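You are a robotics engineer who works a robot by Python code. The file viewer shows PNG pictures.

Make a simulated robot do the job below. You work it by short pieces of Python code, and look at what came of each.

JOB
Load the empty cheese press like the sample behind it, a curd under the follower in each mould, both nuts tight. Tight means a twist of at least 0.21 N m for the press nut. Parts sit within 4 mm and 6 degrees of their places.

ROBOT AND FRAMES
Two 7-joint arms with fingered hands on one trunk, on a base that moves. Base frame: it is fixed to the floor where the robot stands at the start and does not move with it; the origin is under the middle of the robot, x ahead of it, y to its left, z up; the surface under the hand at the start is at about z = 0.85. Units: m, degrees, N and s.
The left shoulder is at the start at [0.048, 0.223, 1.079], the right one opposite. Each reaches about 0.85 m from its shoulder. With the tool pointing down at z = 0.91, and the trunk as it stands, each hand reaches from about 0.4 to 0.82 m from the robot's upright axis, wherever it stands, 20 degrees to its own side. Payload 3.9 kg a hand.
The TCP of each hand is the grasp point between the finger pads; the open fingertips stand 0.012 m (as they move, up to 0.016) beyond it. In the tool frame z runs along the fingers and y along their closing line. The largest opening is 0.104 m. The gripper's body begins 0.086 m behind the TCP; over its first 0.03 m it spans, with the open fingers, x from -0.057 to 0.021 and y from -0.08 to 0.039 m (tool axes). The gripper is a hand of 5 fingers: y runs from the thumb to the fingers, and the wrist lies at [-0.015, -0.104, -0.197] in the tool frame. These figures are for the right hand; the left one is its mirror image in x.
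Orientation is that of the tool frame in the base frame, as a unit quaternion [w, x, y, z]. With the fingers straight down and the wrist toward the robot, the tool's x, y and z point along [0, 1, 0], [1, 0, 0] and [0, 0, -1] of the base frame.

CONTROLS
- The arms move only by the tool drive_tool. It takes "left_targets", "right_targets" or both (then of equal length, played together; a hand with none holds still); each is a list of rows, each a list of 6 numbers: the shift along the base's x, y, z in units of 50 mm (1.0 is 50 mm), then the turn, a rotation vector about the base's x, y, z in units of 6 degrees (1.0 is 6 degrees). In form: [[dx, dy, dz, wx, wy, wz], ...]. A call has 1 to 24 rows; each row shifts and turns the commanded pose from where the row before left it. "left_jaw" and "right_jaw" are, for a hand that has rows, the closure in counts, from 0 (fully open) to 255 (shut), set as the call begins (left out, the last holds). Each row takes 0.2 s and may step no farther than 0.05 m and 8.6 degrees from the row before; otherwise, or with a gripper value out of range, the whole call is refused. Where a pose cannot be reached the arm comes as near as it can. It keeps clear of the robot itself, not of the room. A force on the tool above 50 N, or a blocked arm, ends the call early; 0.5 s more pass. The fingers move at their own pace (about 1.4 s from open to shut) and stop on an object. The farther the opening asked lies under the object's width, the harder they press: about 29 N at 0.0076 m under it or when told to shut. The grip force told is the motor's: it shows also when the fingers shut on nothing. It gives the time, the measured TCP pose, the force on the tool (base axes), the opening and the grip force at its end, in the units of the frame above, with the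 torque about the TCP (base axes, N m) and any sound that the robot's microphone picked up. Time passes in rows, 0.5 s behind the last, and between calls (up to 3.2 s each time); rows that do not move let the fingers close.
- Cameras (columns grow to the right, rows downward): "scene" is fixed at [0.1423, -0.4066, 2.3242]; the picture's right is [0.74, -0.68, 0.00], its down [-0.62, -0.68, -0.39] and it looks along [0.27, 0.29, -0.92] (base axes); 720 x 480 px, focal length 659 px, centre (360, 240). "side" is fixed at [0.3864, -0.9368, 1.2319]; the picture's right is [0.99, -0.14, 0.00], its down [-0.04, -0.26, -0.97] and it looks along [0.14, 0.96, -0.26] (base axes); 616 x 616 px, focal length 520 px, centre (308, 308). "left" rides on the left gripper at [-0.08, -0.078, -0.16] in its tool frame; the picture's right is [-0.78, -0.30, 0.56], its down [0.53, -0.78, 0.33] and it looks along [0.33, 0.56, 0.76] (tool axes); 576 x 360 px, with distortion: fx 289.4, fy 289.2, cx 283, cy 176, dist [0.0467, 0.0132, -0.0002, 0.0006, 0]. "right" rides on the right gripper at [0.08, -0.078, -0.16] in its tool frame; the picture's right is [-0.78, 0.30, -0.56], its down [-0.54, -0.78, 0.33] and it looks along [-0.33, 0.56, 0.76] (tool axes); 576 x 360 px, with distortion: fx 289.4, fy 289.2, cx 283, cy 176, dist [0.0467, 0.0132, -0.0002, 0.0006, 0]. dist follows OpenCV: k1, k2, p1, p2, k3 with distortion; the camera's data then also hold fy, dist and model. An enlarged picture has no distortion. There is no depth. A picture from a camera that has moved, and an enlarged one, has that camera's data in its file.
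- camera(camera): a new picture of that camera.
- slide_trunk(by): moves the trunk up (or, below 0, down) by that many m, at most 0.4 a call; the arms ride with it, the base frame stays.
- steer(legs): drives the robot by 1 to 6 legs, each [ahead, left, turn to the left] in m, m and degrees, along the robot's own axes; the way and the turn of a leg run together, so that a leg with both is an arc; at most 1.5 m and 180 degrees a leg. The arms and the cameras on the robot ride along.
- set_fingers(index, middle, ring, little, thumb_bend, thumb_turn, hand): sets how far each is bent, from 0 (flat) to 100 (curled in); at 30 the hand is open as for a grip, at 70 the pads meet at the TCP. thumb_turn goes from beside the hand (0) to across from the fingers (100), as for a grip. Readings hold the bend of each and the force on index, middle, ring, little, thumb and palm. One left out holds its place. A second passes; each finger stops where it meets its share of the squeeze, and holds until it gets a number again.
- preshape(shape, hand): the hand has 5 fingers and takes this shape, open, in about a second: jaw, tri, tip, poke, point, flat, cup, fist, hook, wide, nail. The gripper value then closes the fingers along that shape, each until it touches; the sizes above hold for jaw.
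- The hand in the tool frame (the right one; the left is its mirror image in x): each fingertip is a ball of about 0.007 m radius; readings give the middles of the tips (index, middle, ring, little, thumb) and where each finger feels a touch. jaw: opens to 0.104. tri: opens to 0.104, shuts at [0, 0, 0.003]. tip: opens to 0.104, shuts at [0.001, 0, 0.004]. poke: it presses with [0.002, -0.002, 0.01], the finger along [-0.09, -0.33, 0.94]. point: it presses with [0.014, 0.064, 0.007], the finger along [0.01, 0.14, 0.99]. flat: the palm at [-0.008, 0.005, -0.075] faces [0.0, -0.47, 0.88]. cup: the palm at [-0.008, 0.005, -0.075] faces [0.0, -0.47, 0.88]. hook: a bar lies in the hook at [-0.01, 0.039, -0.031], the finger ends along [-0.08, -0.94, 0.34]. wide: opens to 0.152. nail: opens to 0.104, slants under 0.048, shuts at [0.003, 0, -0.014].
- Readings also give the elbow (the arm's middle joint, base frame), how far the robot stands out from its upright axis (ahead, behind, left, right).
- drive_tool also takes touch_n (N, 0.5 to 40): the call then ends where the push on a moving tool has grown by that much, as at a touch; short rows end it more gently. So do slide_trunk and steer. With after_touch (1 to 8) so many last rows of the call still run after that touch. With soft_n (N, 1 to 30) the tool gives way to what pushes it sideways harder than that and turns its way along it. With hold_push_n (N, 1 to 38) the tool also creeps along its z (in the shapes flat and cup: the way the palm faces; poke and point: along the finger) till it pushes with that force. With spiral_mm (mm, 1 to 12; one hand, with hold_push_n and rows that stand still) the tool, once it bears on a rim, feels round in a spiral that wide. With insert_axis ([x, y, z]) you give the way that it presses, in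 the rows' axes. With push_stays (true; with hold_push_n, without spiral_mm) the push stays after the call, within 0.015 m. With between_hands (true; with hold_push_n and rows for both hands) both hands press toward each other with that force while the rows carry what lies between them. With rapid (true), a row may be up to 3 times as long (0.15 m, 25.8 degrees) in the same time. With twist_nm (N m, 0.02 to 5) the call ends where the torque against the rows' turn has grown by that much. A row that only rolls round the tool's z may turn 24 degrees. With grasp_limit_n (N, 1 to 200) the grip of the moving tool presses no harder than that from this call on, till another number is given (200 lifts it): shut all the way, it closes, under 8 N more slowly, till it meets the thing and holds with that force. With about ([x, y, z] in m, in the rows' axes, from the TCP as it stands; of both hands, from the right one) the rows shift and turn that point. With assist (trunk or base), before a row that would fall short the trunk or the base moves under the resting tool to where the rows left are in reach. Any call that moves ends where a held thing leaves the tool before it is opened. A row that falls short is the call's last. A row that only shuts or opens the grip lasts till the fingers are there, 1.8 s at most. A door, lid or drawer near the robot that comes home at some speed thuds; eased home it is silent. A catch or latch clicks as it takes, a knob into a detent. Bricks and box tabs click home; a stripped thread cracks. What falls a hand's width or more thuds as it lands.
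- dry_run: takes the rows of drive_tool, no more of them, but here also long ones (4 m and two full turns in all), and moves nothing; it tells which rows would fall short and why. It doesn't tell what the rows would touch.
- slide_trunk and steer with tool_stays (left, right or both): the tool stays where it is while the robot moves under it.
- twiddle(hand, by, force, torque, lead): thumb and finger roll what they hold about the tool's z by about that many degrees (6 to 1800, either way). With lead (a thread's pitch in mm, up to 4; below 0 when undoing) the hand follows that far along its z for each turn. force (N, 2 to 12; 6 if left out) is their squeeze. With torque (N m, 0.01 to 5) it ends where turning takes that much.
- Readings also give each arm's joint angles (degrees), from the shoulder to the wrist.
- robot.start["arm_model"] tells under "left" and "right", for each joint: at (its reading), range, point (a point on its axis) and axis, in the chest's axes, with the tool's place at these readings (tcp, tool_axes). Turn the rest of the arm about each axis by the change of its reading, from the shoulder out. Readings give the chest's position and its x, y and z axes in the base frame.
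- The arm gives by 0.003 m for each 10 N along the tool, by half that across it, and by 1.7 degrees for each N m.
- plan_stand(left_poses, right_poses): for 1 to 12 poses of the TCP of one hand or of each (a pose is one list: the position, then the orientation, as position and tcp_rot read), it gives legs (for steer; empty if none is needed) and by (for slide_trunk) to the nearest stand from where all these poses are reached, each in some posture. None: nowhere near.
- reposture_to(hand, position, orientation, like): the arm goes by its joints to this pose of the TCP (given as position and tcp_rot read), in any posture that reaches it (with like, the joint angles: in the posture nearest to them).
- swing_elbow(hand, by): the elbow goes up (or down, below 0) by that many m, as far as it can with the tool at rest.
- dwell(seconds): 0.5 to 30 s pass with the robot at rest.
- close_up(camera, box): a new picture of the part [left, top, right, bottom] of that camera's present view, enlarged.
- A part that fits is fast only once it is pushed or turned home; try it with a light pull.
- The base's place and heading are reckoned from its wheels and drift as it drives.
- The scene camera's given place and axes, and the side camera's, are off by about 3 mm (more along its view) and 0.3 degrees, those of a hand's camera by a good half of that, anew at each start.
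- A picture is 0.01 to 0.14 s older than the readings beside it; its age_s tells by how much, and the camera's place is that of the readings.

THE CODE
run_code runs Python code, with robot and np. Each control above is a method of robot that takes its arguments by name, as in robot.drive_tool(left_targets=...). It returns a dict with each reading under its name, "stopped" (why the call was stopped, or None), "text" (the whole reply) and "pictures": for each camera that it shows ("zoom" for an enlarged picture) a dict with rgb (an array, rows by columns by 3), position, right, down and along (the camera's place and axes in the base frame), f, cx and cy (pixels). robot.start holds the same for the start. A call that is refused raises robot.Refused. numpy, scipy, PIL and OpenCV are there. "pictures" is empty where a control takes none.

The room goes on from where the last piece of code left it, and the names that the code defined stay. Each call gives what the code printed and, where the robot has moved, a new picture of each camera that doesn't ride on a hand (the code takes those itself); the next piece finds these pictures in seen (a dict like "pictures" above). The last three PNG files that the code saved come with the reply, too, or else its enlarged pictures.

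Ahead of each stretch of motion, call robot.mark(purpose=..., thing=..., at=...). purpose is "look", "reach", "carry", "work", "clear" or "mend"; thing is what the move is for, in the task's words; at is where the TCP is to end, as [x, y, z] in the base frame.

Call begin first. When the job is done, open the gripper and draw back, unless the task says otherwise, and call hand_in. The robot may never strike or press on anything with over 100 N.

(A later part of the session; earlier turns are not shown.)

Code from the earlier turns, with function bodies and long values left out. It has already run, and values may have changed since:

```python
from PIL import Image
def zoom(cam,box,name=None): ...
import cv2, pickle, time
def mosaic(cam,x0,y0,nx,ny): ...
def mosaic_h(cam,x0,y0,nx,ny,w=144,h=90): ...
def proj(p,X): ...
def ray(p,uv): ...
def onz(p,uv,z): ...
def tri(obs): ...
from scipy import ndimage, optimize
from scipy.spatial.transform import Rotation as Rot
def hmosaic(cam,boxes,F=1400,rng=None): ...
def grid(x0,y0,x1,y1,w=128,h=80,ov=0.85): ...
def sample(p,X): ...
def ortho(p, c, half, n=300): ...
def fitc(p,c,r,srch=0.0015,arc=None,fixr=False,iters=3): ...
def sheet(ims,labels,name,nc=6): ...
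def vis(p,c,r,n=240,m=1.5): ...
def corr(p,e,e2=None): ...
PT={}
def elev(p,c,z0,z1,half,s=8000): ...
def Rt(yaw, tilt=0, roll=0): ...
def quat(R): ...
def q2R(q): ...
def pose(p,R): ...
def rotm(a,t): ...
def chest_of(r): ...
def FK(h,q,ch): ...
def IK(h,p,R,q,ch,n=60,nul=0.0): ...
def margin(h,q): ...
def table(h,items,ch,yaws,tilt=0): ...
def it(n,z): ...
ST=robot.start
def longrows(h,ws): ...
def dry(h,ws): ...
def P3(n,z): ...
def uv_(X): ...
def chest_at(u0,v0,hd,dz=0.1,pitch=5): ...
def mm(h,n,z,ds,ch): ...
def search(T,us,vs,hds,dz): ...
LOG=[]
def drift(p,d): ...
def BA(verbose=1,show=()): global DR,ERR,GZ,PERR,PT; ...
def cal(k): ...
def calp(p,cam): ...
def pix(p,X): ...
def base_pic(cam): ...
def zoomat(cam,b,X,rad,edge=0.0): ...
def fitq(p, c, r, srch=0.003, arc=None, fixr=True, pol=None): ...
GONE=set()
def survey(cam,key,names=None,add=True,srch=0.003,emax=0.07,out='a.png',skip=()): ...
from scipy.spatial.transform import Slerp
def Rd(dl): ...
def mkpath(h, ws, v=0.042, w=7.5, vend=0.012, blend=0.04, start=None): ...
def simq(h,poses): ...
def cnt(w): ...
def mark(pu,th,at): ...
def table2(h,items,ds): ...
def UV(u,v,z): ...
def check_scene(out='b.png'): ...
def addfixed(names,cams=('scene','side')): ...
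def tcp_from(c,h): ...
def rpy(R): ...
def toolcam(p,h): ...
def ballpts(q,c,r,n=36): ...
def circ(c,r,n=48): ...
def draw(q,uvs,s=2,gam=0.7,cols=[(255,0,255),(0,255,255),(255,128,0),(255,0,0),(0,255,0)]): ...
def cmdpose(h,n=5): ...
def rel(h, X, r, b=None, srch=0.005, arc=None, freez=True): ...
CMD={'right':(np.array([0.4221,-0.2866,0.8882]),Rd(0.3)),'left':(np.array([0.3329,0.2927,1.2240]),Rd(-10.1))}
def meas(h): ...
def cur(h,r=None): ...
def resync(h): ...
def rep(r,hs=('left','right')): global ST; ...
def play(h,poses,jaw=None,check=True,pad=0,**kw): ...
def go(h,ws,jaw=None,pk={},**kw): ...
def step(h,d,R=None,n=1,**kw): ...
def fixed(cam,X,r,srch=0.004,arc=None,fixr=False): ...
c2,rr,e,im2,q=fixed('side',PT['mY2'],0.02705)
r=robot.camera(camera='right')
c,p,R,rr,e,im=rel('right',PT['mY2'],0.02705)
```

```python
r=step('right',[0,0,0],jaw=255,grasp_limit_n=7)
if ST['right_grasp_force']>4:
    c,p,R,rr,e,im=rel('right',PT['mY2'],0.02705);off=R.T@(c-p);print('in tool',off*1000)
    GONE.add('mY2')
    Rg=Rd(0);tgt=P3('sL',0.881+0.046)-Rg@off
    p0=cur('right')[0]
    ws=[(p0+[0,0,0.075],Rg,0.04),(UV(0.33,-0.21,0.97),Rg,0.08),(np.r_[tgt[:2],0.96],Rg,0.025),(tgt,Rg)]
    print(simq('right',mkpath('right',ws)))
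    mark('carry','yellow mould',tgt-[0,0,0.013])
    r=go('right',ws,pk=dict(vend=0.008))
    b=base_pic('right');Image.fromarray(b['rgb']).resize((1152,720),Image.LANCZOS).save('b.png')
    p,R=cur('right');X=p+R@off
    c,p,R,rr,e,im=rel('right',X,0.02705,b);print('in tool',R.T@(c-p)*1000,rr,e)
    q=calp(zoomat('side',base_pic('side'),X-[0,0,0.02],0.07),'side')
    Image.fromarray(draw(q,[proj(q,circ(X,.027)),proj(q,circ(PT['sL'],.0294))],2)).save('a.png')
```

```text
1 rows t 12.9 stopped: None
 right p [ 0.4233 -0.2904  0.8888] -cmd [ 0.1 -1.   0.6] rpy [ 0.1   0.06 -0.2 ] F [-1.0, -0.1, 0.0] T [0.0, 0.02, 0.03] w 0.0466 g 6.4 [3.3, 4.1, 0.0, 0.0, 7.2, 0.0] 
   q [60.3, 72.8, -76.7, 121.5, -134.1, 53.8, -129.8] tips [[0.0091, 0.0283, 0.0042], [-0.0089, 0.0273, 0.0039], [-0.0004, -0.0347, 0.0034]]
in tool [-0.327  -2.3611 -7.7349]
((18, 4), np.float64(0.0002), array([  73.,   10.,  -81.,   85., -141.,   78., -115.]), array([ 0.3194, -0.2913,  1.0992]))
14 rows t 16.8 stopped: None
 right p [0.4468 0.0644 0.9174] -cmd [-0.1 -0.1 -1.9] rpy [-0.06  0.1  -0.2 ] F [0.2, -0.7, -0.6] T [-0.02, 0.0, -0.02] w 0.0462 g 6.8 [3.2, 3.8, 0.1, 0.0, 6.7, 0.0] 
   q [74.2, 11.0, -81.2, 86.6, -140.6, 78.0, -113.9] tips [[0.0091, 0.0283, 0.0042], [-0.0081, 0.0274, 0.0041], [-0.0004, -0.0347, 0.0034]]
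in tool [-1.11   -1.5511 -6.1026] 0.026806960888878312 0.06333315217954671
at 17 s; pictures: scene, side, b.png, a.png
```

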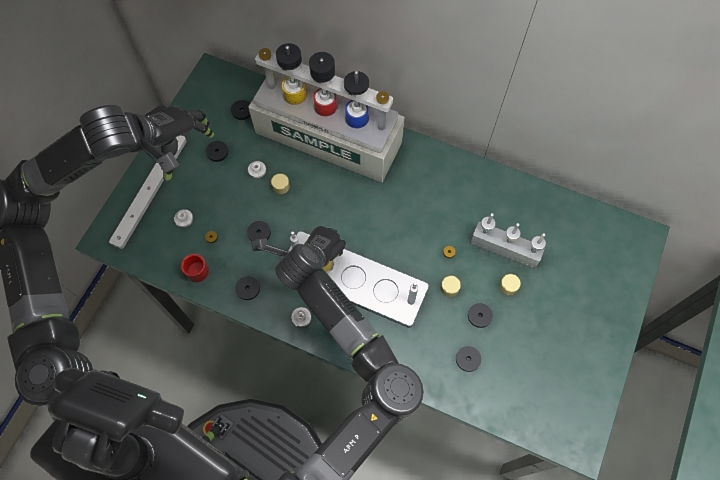

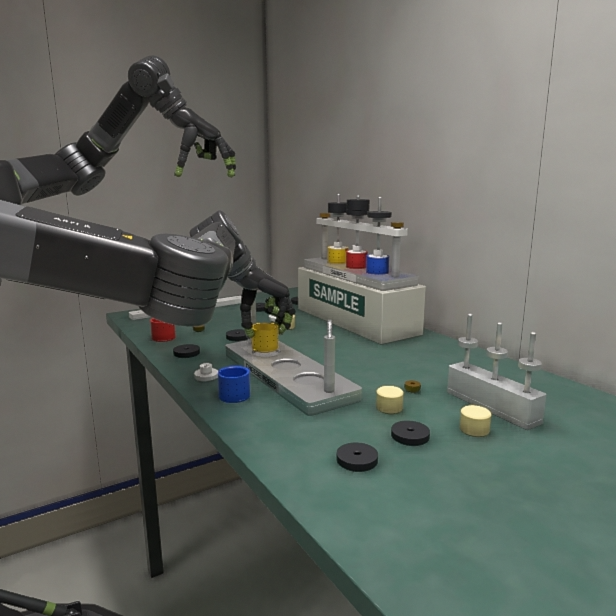

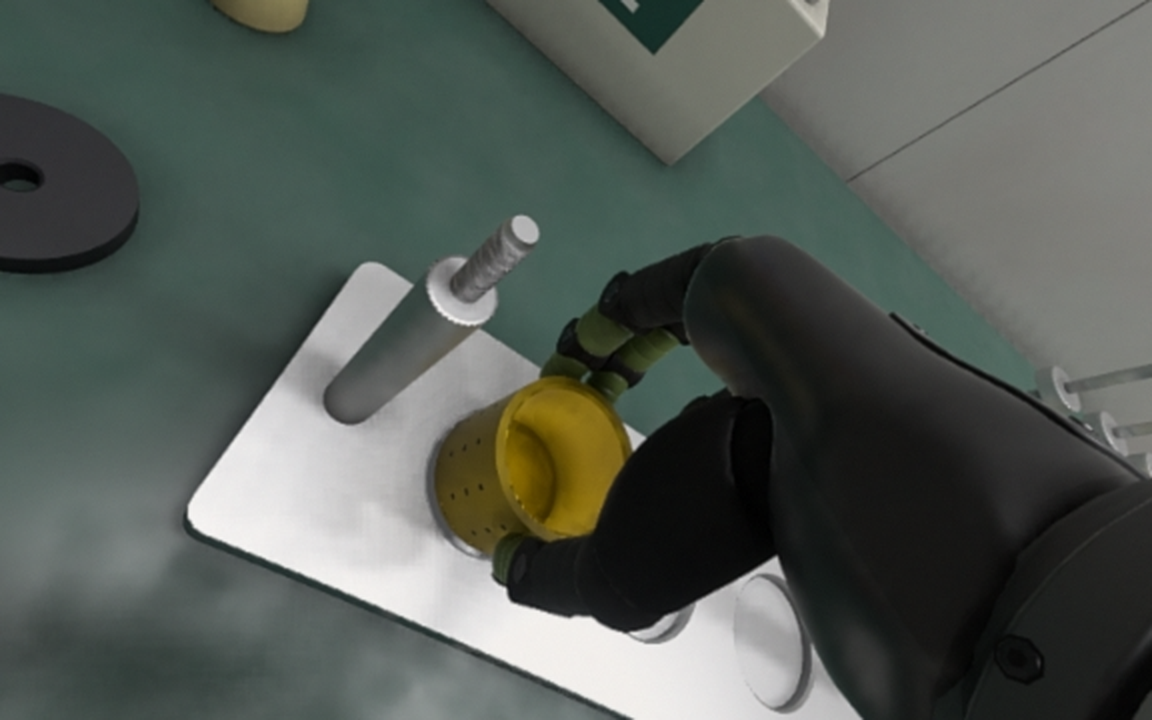

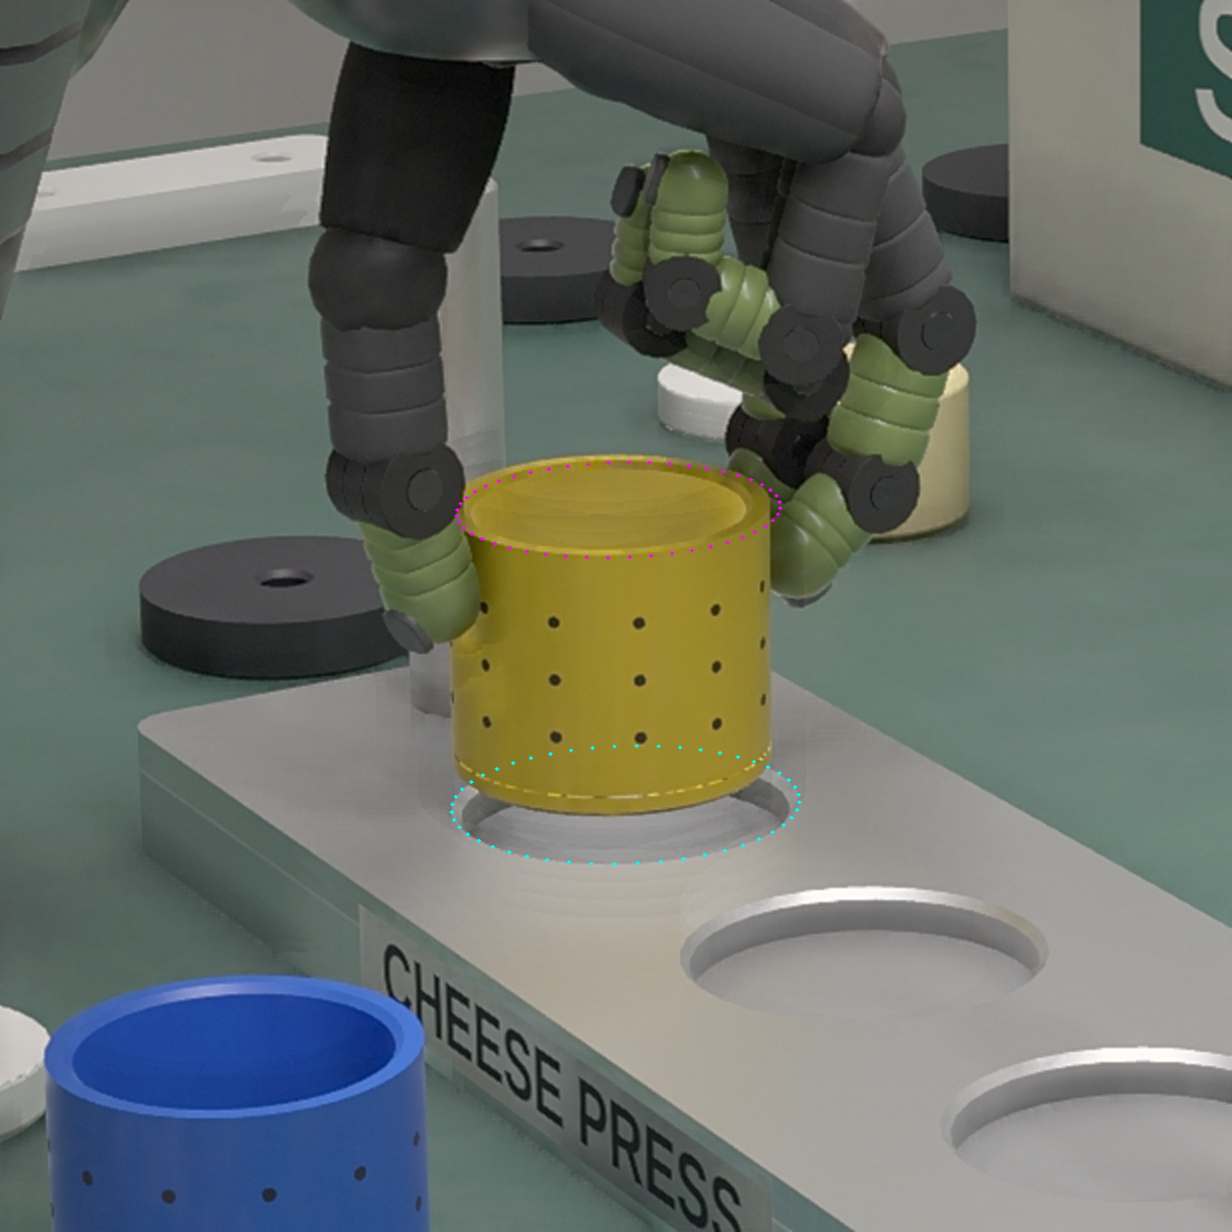

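```python
mm_=0.001
MODEL={
'mould':dict(solid=[(27,0,46)],circ=[(27,46),(23,44.5),(26.7,0.3)],side=[(27,2,45)]),
'seat':dict(solid=[],circ=[(29.3,0)],side=[]),
'curd':dict(solid=[(21.5,1.5,30.5),(20,0,32)],circ=[(21.1,31.2),(21.1,0.8)],side=[(21.5,3,29)]),
'foll':dict(solid=[(22.2,0,8),(11,8,24)],circ=[(11,24),(22.0,7.8),(22.0,0.2)],side=[(22.2,1,7),(11,9,23.5)]),
'post':dict(solid=[(9,-123,-28.2),(3.9,-28.2,0)],circ=[(8.9,-28.3),(3.2,0),(9,-122.9)],side=[(9,-120,-30),(3.9,-26,-2)]),
'weight':dict(solid=[(28,0,12)],circ=[(28,12),(28,0),(5.8,12)],side=[(28,1,11)]),
'nut':dict(solid=[(14,4,14),(8,0,4)],circ=[(14,14),(14,4),(4.2,14),(8,0)],side=[(14.1,5,13),(8,0.5,3.5)]),
'plunger':dict(solid=[(4,0,137),(16,82.3,92.3)],circ=[(15.8,92.1),(15.8,82.5)],side=[(4,3,81),(4,94,135),(16,83.3,91.3)]),
}
def frame(t):
    return Rot.from_rotvec([t[0],t[1],0]).as_matrix()
def bpts(kind,x,cpos,dens=1.0):
    M=MODEL[kind];R=frame(x[3:5]);P=[];T=[]
    for r,z in M['circ']:
        n=int(dens*max(24,min(90,r*4)));t_=np.linspace(0,2*np.pi,n,endpoint=False)
        P.append(np.stack([r*np.cos(t_),r*np.sin(t_),z+0*t_],1)*mm_);T.append(np.stack([-np.sin(t_),np.cos(t_),0*t_],1))
    c=R.T@(cpos-x[:3]);a0=np.arctan2(c[1],c[0]);D=np.hypot(c[0],c[1])
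    for r,z0,z1 in M['side']:
        if D<=r*mm_*1.05:continue
        zs=np.linspace(z0,z1,int(dens*max(6,min(40,(z1-z0)/1.2))))
        for sg in(-1,1):
            a=a0+sg*np.arccos(r*mm_/D)
            P.append(np.stack([r*np.cos(a)+0*zs,r*np.sin(a)+0*zs,zs],1)*mm_);T.append(np.tile([0,0,1.],(len(zs),1)))
    return np.concatenate(P),np.concatenate(T)
def hidden(X,cpos,bodies,caps=()):
    d=cpos-X;L=np.linalg.norm(d,axis=1,keepdims=True);d=d/L
    s=np.r_[np.arange(0.0005,0.03,0.0005),np.arange(0.03,0.2,0.002)]
    Y=X[:,None,:]+d[:,None,:]*s[None,:,None];hid=np.zeros(len(X),bool);ok=s[None,:]<L
    for kind,x in bodies:
        Yl=(Y-x[:3])@frame(x[3:5])/mm_;rr=np.hypot(Yl[...,0],Yl[...,1])
        for r,z0,z1 in MODEL[kind]['solid']:
            hid|=((rr<r-0.25)&(Yl[...,2]>z0+0.25)&(Yl[...,2]<z1-0.25)&ok).any(1)
    for a,b_,r in caps:
        ab=b_-a;t_=np.clip(((Y-a)@ab)/max(ab@ab,1e-12),0,1)
        hid|=((np.linalg.norm(Y-a-t_[...,None]*ab,axis=2)<r)&ok).any(1)
    return hid
def handcaps(h):
    p,R=cur(h);T=np.array(ST[h+'_fingertips']);sx=1 if h=='right' else -1;c=[]
    th=T[4];j1=th+[0,-0.006,-0.022];j2=np.array([0,th[1]*0.45-0.025,-0.056]);j3=np.array([0,-0.036,-0.10])
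    c+=[(th,j1,.009),(j1,j2,.0108),(j2+[0,0,-0.012],j3,.0165)]
    for i,xk in[(0,0.011),(1,-0.010)]:
        if T[i][2]>-0.02:
            j1=T[i]+[0,0.013,-0.015];j2=j1+[0,0.001,-0.028];j3=np.array([sx*xk,0.03,-0.08]);c+=[(T[i],j1,.0078),(j1,j2,.009),(j2,j3,.0095)]
    for i in(2,3):
        if T[i][2]<-0.03:
            j1=T[i]+[0,0.003,0.022];j2=j1+[-sx*0.003,0.024,0.008];c+=[(T[i],j1,.008),(j1,j2,.009),(j2,j2+[0,0.002,-0.04],.009)]
    c.append((np.array([-sx*0.005,-0.04,-0.115]),np.array([-sx*0.002,0.02,-0.088]),0.022))
    return [(p+R@a,p+R@b_,r) for a,b_,r in c]
def views(X,rad,cams):
    V=[]
    for cam in cams:
        b=base_pic(cam)
        for Xi in (X if isinstance(X,list) else [X]):
            p=zoomat(cam,b,np.array(Xi),rad,-0.5)
            if p is None:continue
            q=calp(p,cam);q['cam']=cam;q['base']=b;V.append(q)
    return V
def fitpose(V,bodies,free,caps=(),prior=(3,3,3,4,4),camsig=1.0,sr=(2.5,1.6,1.0,0.6,0.45,0.45),out='a.png',s=1.3):
    # bodies: {name:(kind,[x,y,z,tx,ty])}; free: names to fit; hand cameras get a free shift
    B={n:(k,np.array(list(x)+[0]*(5-len(x)),float)) for n,(k,x) in bodies.items()}
    hc=sorted({q['cam'] for q in V if q['cam'] in('left','right')})
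    x0=np.concatenate([B[n][1] for n in free]+[np.zeros(3)]*len(hc));x=x0.copy()
    pr=prior if isinstance(prior,dict) else {n:prior for n in free}
    sg=np.concatenate([np.array(pr[n])*[mm_,mm_,mm_,np.pi/180,np.pi/180] for n in free]+[np.full(3,camsig*mm_)]*len(hc))
    def un(x):
        Bx=dict(B)
        for i,n in enumerate(free):Bx[n]=(B[n][0],x[5*i:5*i+5])
        return Bx,{c:x[5*len(free)+3*i:5*len(free)+3*i+3] for i,c in enumerate(hc)}
    for q in V:q['g']=np.sqrt(q['rgb'].astype(np.float32)+4)
    for rng in sr:
        Bx,cs=un(x);meas_=[]
        for q in V:
            sh=cs.get(q['cam'],np.zeros(3));cp=q['position']+sh;H,W=q['rgb'].shape[:2]
            for n,(k,xb) in Bx.items():
                Pl,Tl=bpts(k,xb,cp);R=frame(xb[3:5]);X=Pl@R.T+xb[:3]
                uv=proj(q,X-sh);keep=(uv[:,0]>6)&(uv[:,0]<W-6)&(uv[:,1]>6)&(uv[:,1]<H-6)&((X-cp)@q['along']>0.02)
                if keep.sum()<3:continue
                Pl,Tl,X,uv=Pl[keep],Tl[keep],X[keep],uv[keep]
                keep=~hidden(X,cp,list(Bx.values()),caps)
                if keep.sum()<3:continue
                Pl,Tl,X,uv=Pl[keep],Tl[keep],X[keep],uv[keep]
                tt=proj(q,X+1e-4*Tl@R.T-sh)-uv;tt/=np.linalg.norm(tt,axis=1,keepdims=True);nn=np.stack([-tt[:,1],tt[:,0]],1)
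                ppm=q['f']/((X-cp)@q['along'])*mm_
                o=np.linspace(-1,1,41)[None,:]*np.maximum(rng*ppm,2.0)[:,None]
                G=0
                for al in(-1.5,0,1.5):
                    def smp(dd):
                        S_=uv[:,None,:]+nn[:,None,:]*(o+dd)[...,None]+al*tt[:,None,:]-0.5
                        return cv2.remap(q['g'],S_[...,0].astype(np.float32),S_[...,1].astype(np.float32),cv2.INTER_CUBIC,borderMode=cv2.BORDER_REPLICATE)
                    G=G+smp(0.9)-smp(-0.9)
                g=np.linalg.norm(G,axis=2)/3
                pk_=np.zeros_like(g,bool);pk_[:,1:-1]=(g[:,1:-1]>=g[:,:-2])&(g[:,1:-1]>g[:,2:])
                scr=np.where(pk_,np.minimum(g,2.0)**0.7*np.exp(-0.7*np.linspace(-1,1,41)**2),0);kk=scr.argmax(1);ii=np.arange(len(kk))
                w=np.clip(g[ii,kk]/0.8,0,1)*(scr[ii,kk]>0)
                meas_.append((q,n,Pl,uv+nn*o[ii,kk][:,None],nn,ppm,w))
        def f(x):
            Bx,cs=un(x);r=[]
            for q,n,Pl,E,nn,ppm,w in meas_:
                xb=Bx[n][1];uv=proj(q,Pl@frame(xb[3:5]).T+xb[:3]-cs.get(q['cam'],0))
                d=((uv-E)*nn).sum(1)/ppm;k=max(0.12,rng/5)
                r.append(w*np.sign(d)*np.sqrt(np.log1p((d/k)**2))*k/0.25)
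            return np.concatenate(r+[(x-x0)/sg])
        so=optimize.least_squares(f,x,x_scale=sg);x=so.x
    Bx,cs=un(x);cov=np.sqrt(np.diag(np.linalg.inv(so.jac.T@so.jac)));ims=[]
    for q in V:
        good=[];badp=[]
        for qq,n,Pl,E,nn,ppm,w in meas_:
            if qq is not q:continue
            xb=Bx[n][1];uv=proj(q,Pl@frame(xb[3:5]).T+xb[:3]-cs.get(q['cam'],0));ok=(np.abs(((uv-E)*nn).sum(1)/ppm)<0.25)&(w>0.2)
            good+=list(uv[ok]);badp+=list(uv[~ok])
        sc_=800/q['rgb'].shape[0]*(1 if q['cam']=='side' else 0.8)
        im=draw(q,[np.array(good),np.array(badp)],sc_,cols=[(0,255,255),(255,0,255)]);ims.append(np.pad(im,((0,max(0,802-im.shape[0])),(0,0),(0,0)))[:800])
    if out:
        rows_=[np.concatenate(ims[i:i+2],1) for i in range(0,len(ims),2)];Wm=max(r.shape[1] for r in rows_)
        Image.fromarray(np.concatenate([np.pad(r,((0,0),(0,Wm-r.shape[1]),(0,0))) for r in rows_],0)).save(out)
    for i,n in enumerate(free):print(' fit',n,Bx[n][1][:3],'tilt(rx,ry)',np.round(np.degrees(Bx[n][1][3:]),2),'sd',np.round(cov[5*i:5*i+5]/[mm_,mm_,mm_,np.pi/180,np.pi/180],2))
    print(' cam shift',{c:np.round(v*1000,2) for c,v in cs.items()})
    return {n:Bx[n][1] for n in free},cs
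ZT=GZ['s']-0.023;print('table',ZT,GZ)
def statics():
    d={n:('seat',PT[n]) for n in['sL','sM','sR']}
    for n in['postL','postR']:d[n]=('post',P3(n,GZ['s']+0.1229))
    return d
V=views(PT['sL']+[0,0,0.03],0.055,['side','right','scene'])+views(PT['postL']-[0,0,0.03],0.03,['right'])
p,R=cur('right')
F,cs=fitpose(V,{**statics(),'m':('mould',p+R@off-[0,0,0.046])},['m','postL'],handcaps('right'),prior={'m':(3,3,3,4,4),'postL':(.5,.5,.5,.01,.01)})
print('bottom - seat',(F['m'][:3]-PT['sL'])*1000)
```

```text
table 0.8517814840961871 {'bar': np.float64(0.8660248740613827), 'c': np.float64(0.8817728480433306), 'f': np.float64(0.8757672225357505), 'm': np.float64(0.8977061411492063), 'nut': np.float64(0.865737031774626), 'pl': np.float64(0.9962786865444616), 'post': np.float64(0.9965880143317147), 's': np.float64(0.8747814840961872), 'snut': np.float64(1.1178034118123246), 'spl': np.float64(1.1688163483337664), 'w': np.float64(0.8636923220553967)}
 fit m [0.4428 0.0641 0.8821] tilt(rx,ry) [1.06 0.44] sd [0.06 0.06 0.04 0.07 0.08]
 fit postL [0.4196 0.121  0.9977] tilt(rx,ry) [ 0. -0.] sd [0.04 0.05 0.1  0.01 0.01]
 cam shift {'right': array([-0.55,  1.  ,  0.4 ])}
bottom - seat [-2.0878  0.9226  7.2665]
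at 17 s; pictures: a.png
```

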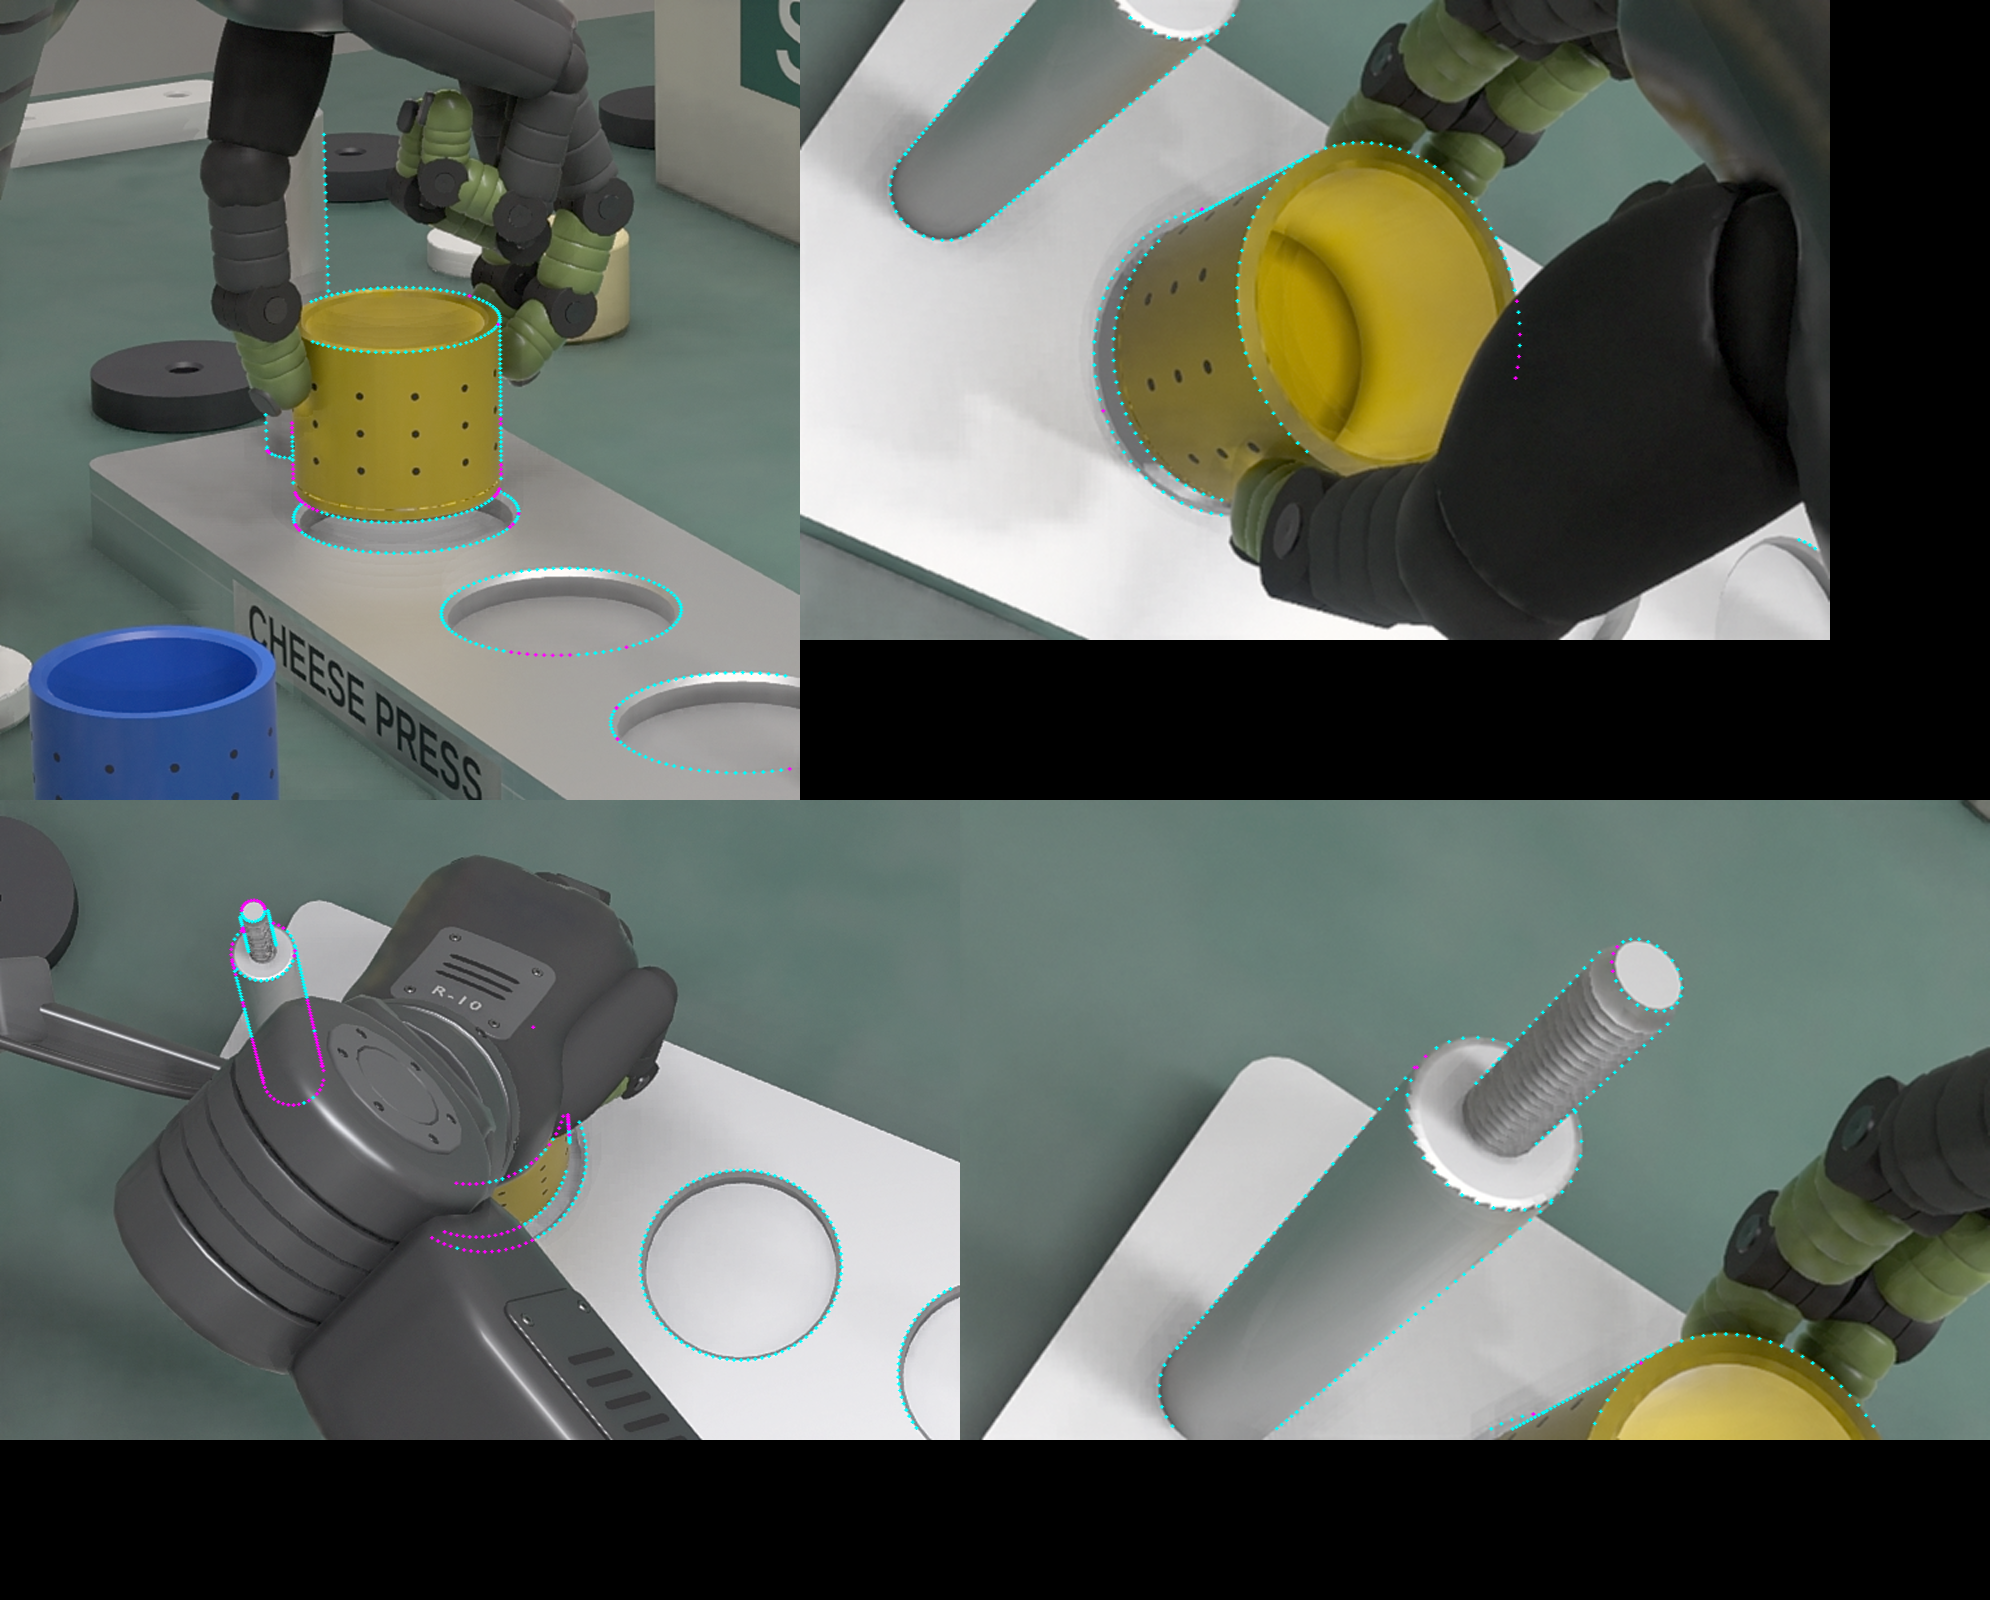

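```python
def align(h,x,tgt,untilt=1.0):
    p,R=cur(h);dR=Rot.from_rotvec([-x[3]*untilt,-x[4]*untilt,0]).as_matrix()
    return np.array(tgt)+dR@(p-x[:3]),dR@R
def lower(h,x,xy,zs,untilt=1.0,**kw):
    return play(h,[align(h,x,[xy[0],xy[1],z],untilt) for z in zs],**kw)
zs=GZ['s']+np.array([5,2,-1,-4,-6.5,-8,-9])*mm_
r=lower('right',F['m'],PT['sL'],zs,touch_n=3)
V=views(PT['sL']+[0,0,0.02],0.05,['side','right'])
F,cs=fitpose(V,{**statics(),'m':('mould',PT['sL']-[0,0,0.007])},['m'],handcaps('right'))
print('bottom - seat',(F['m'][:3]-PT['sL'])*1000)
```

```text
7 rows t 18.5 stopped: None
 right p [0.451  0.064  0.9036] -cmd [ 2.3 -0.2  0.6] rpy [-0.92 -0.06 -0.2 ] F [0.3, -0.3, 1.2] T [-0.02, 0.03, -0.02] w 0.0462 g 6.7 [3.4, 3.8, 0.0, 0.0, 7.3, 0.1] 
   q [73.3, 10.5, -82.6, 85.3, -142.2, 76.8, -113.7] tips [[0.0088, 0.027, 0.0046], [-0.0081, 0.0274, 0.0041], [-0.0004, -0.0347, 0.0034]]
 fit m [0.4458 0.0635 0.8677] tilt(rx,ry) [ 0.38 -0.16] sd [0.06 0.07 0.04 0.08 0.08]
 cam shift {'right': array([-0.68,  1.07,  1.61])}
bottom - seat [ 0.8949  0.2878 -7.1074]
at 19 s; pictures: scene, side, a.png
```

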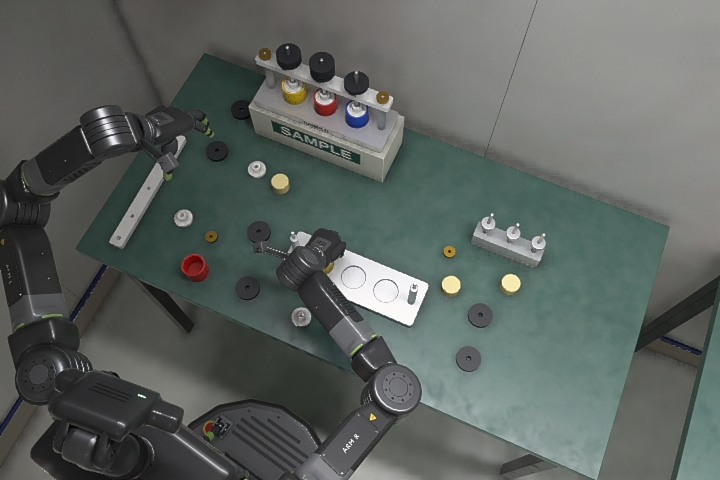

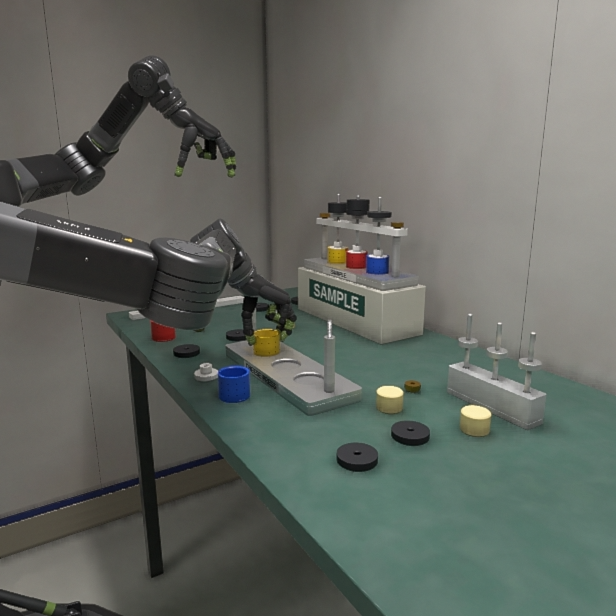

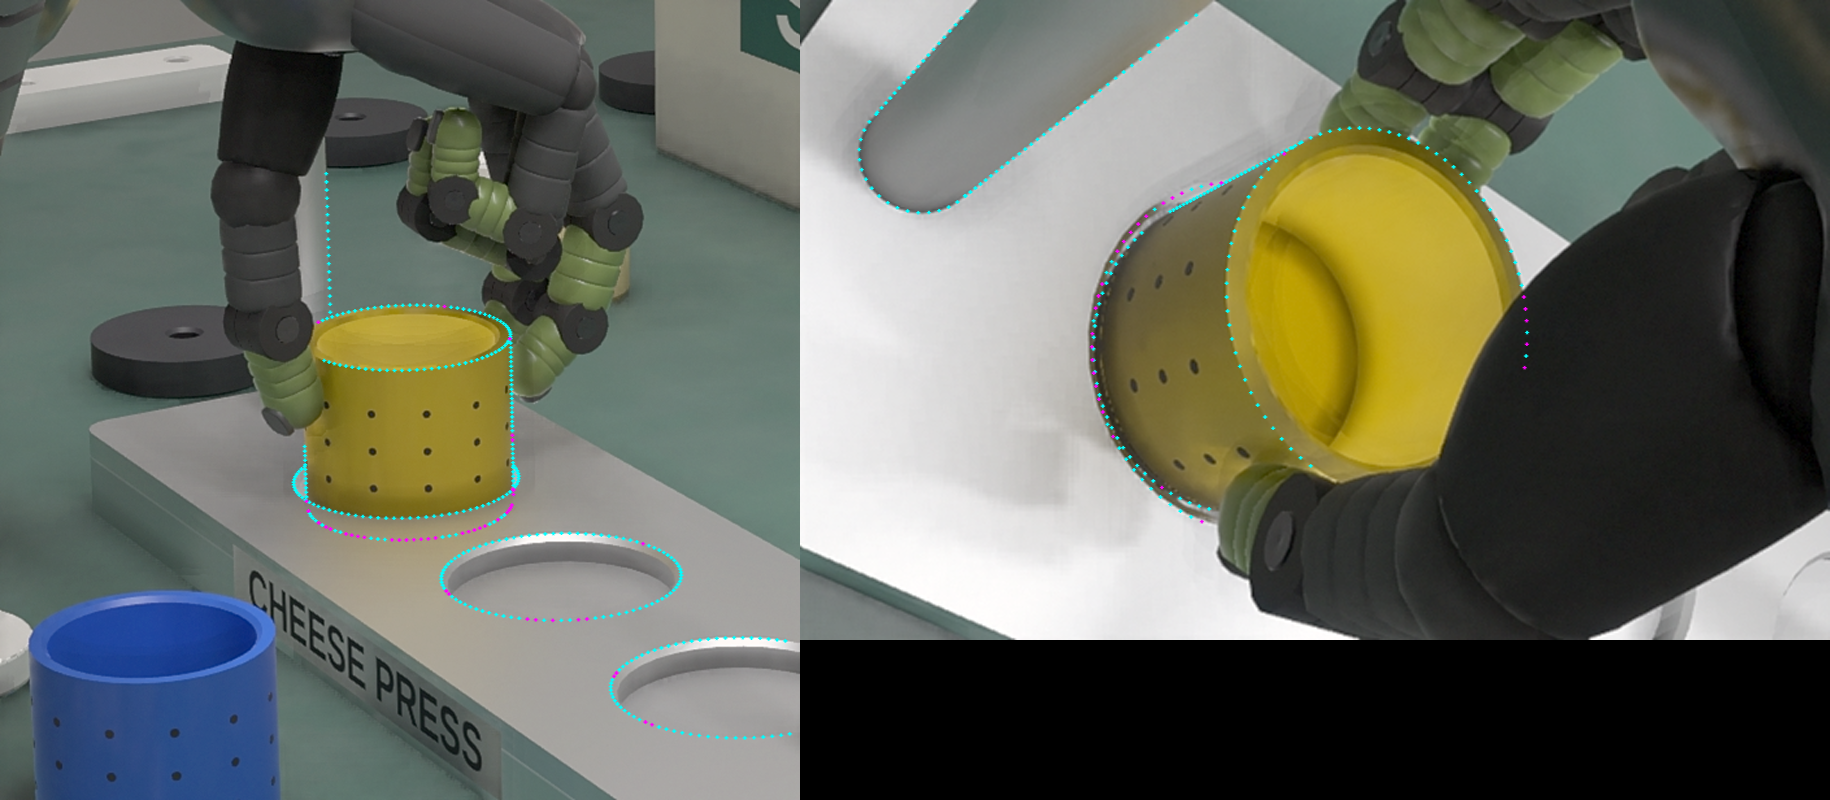

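```python
PLACED={'mY':('mould',F['m'])}
def release(h,thing,w,up,n=3,R=None):
    p,R0_=cur(h);mark('clear',thing,p+[0,0,up]);R=R0_ if R is None else R
    sl=Slerp([0,1],Rot.from_matrix([R0_,R]))
    fr={1:[1],2:[.4,1],3:[.2,.55,1],4:[.12,.38,.7,1]}[n]
    return play(h,[(p,R0_)]+[(p+[0,0,up*f],sl(f**2).as_matrix()) for f in fr],jaw=cnt(w))
r=release('right','yellow mould',0.074,0.036)
Rg=Rd(24);tg=P3('mB',0.926)
ws=[(UV(0.37,-0.185,0.96),Rd(12),0.06),(tg+[0,0,0.02],Rg,0.015),(tg,Rg)]
print(simq('right',mkpath('right',ws)+[(P3('mB',0.892),Rg),(P3('mB',0.96),Rg),(P3('sR',0.96),Rg),(P3('sR',0.907),Rg)]))
mark('reach','blue mould',P3('mB',0.892))
r=go('right',ws,pk=dict(vend=0.008))
def locate(h,kind,n,z0,cams=('side',),rad=0.045,out='a.png',extra={}):
    # part standing on the table: its place by the fixed cameras and the true TCP by the hand camera
    X=P3(n,z0);V=views(X+[0,0,0.015],rad,list(cams)+[h])
    F,cs=fitpose(V,{'p':(kind,X),**extra},['p'],handcaps(h),prior=(1.0,1.0,0.1,.01,.01),camsig=1.5,out=out)
    p,R=tcp_from(V[-1]['base'],h);p=p+cs[h]
    print(' part moved',np.round((F['p'][:3]-X)*1000,2),'true TCP',p,'-cmd',np.round((p-CMD[h][0])*1000,2),'rpy',rpy(R))
    return F['p'][:3],p-CMD[h][0]
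Xp,e=locate('right','mould','mB',ZT)
```

```text
4 rows t 20.9 stopped: None
 right p [0.4485 0.0636 0.9381] -cmd [-0.2 -0.6 -0.9] rpy [-1.02 -0.12 -0.2 ] F [-0.8, 0.2, -0.3] T [-0.03, -0.04, -0.02] w 0.0744 g 0.0 [0.1, 0.1, 0.1, 0.0, 0.1, 0.0] 
   q [76.5, 10.7, -80.9, 87.0, -139.1, 79.9, -114.3] tips [[0.0087, 0.0433, 0.0045], [-0.0087, 0.0439, 0.0042], [-0.0001, -0.0448, 0.0032]]
((13, 7), np.float64(0.0002), array([  73.,   37.,  -79.,   90., -117.,   54., -158.]), array([ 0.3057, -0.4397,  1.1131]))
8 rows t 22.9 stopped: None
 right p [ 0.3794 -0.0939  0.9262] -cmd [ 0.5 -0.3  0.2] rpy [-0.07 -0.15 24.19] F [-0.1, 0.1, 0.1] T [0.01, 0.0, -0.02] w 0.0744 g 0.0 [0.0, 0.0, 0.1, 0.0, 0.0, 0.0] 
   q [70.1, 45.0, -79.2, 120.6, -130.2, 65.5, -135.8] tips [[0.0087, 0.0433, 0.0045], [-0.0087, 0.0439, 0.0042], [-0.0001, -0.0448, 0.0032]]
 fit p [ 0.3789 -0.0935  0.8517] tilt(rx,ry) [-0. -0.] sd [0.03 0.23 0.09 0.01 0.01]
 cam shift {'right': array([-0.9 ,  1.61,  1.92])}
 part moved [ 0.06  0.04 -0.07] true TCP [ 0.3781 -0.0932  0.9275] -cmd [-0.72  0.33  1.52] rpy [-0.02 -0.13 24.22]
at 23 s; pictures: scene, side, a.png
```

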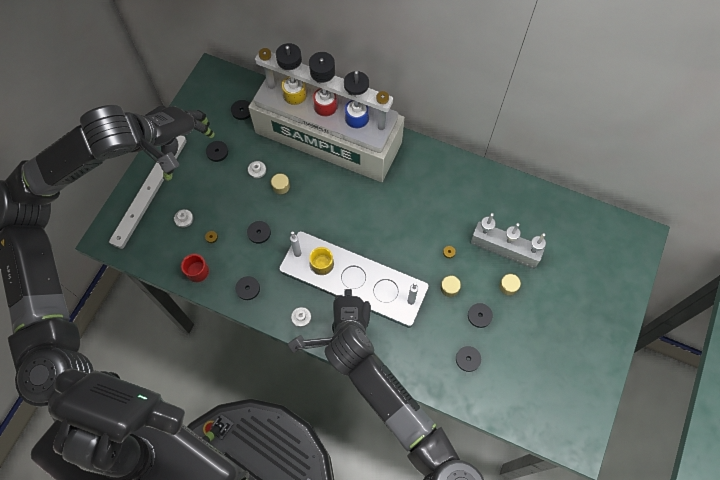

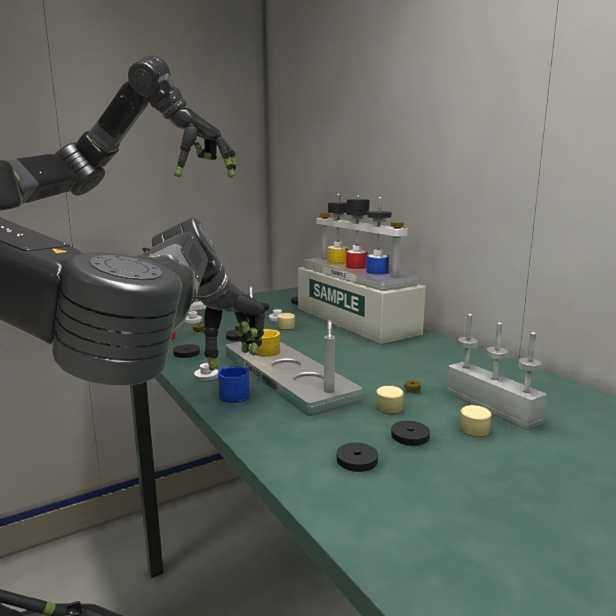

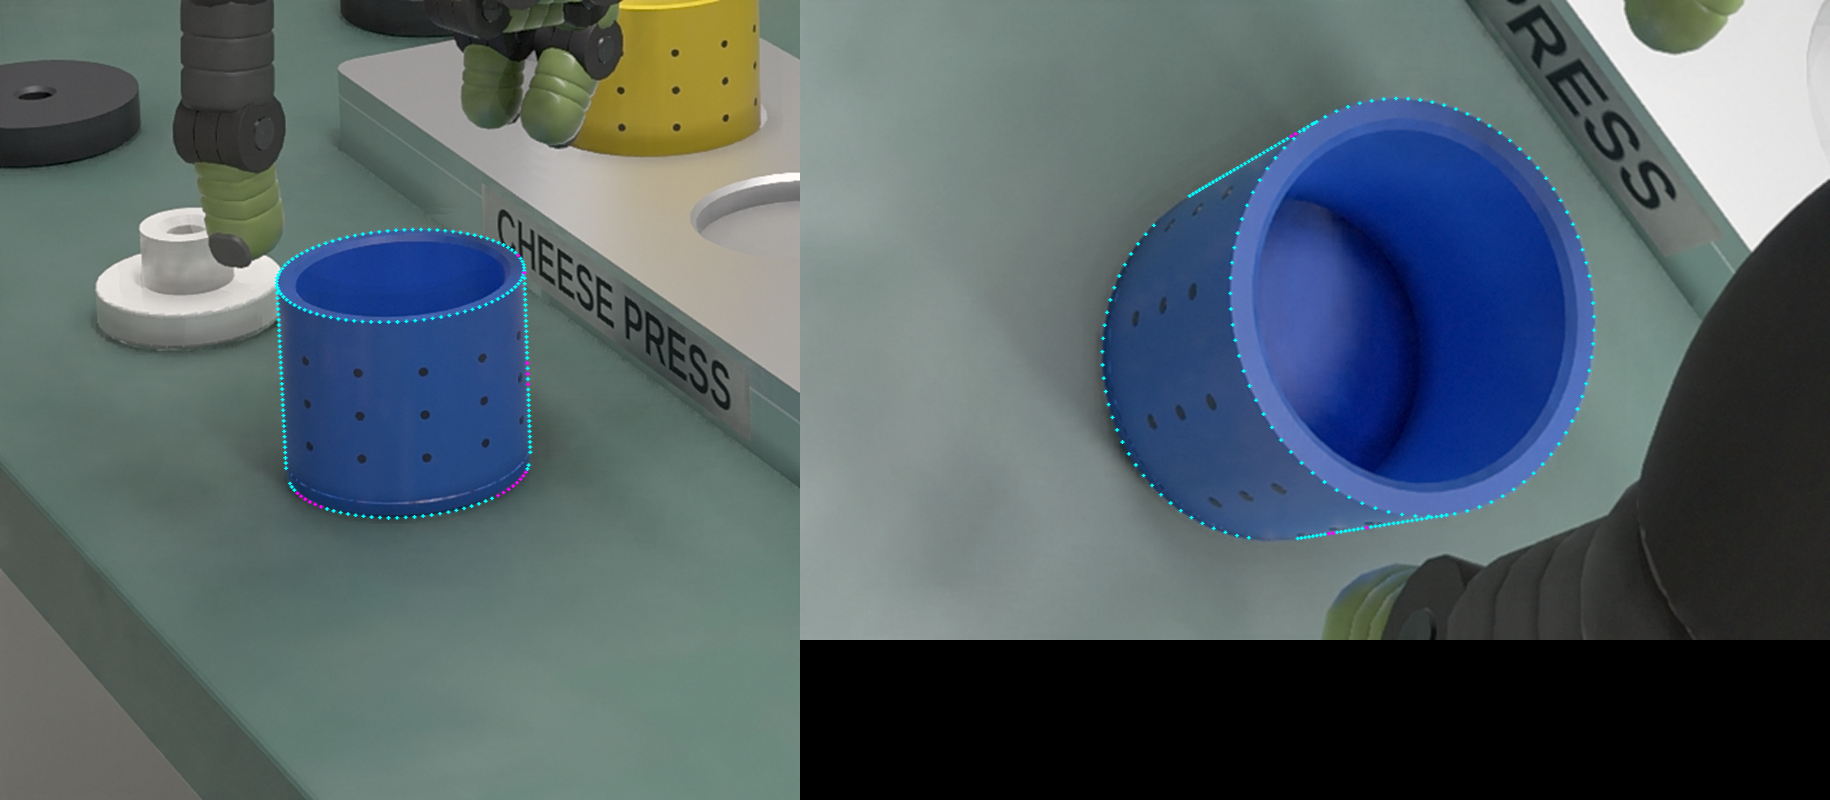

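```python
def grab(h,Xp,z,e,R=None,yoff=0.0,xoff=0.0,f=8,n=3,pad=1):
    p,R0_=cur(h);R=R0_ if R is None else R
    t_=np.array([Xp[0],Xp[1],z])-e+R[:,1]*yoff+R[:,0]*xoff
    fr={2:[.65,1],3:[.45,.82,1],4:[.3,.65,.9,1]}[n]
    play(h,[(np.r_[t_[:2],p[2]+(t_[2]-p[2])*a],R) for a in fr])
    return play(h,[],jaw=255,grasp_limit_n=f,pad=pad)
def inhand(h,kind,X,extra={},cams=('side',),rad=0.045,out='a.png'):
    V=views(np.array(X)+[0,0,0.015],rad,[h])
    F,cs=fitpose(V,{'p':(kind,X),**extra},['p'],handcaps(h),prior=(3,3,2,2,2),camsig=0.01,out=out)
    p,R=tcp_from(V[-1]['base'],h);off=R.T@(F['p'][:3]-p);print(' origin in tool',np.round(off*1000,2))
    return off
r=grab('right',Xp,0.8917,e,yoff=0.001)
off=inhand('right','mould',Xp-e)
```

```text
3 rows t 24.0 stopped: None
 right p [ 0.3818 -0.0935  0.8896] -cmd [ 1.5 -0.4 -0.6] rpy [ 0.    0.   24.08] F [-0.7, 0.6, -0.5] T [0.0, 0.01, -0.01] w 0.0744 g 0.0 [0.0, 0.0, 0.0, 0.0, 0.0, 0.0] 
   q [66.5, 44.4, -81.1, 118.1, -134.6, 62.1, -135.9] tips [[0.0087, 0.0433, 0.0045], [-0.0087, 0.0439, 0.0042], [-0.0001, -0.0448, 0.0032]]
1 rows t 26.0 stopped: None
 right p [ 0.3818 -0.0935  0.8894] -cmd [ 1.5 -0.4 -0.8] rpy [ 0.    0.   24.08] F [-0.3, -0.3, 0.7] T [-0.02, -0.01, 0.02] w 0.0456 g 8.2 [4.1, 4.0, 0.0, 0.0, 7.9, 0.1] 
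   q [66.5, 44.4, -81.1, 118.1, -134.6, 62.1, -135.9] tips [[0.009, 0.0282, 0.004], [-0.0081, 0.0283, 0.0045], [0.0002, -0.034, 0.0029]]
 fit p [ 0.3785 -0.0942  0.8507] tilt(rx,ry) [-0.71 -0.14] sd [0.13 0.08 0.21 0.12 0.1 ]
 cam shift {'right': array([ 0.,  0., -0.])}
 origin in tool [ 0.84 -2.07 39.9 ]
at 26 s; pictures: scene, side, a.png
```

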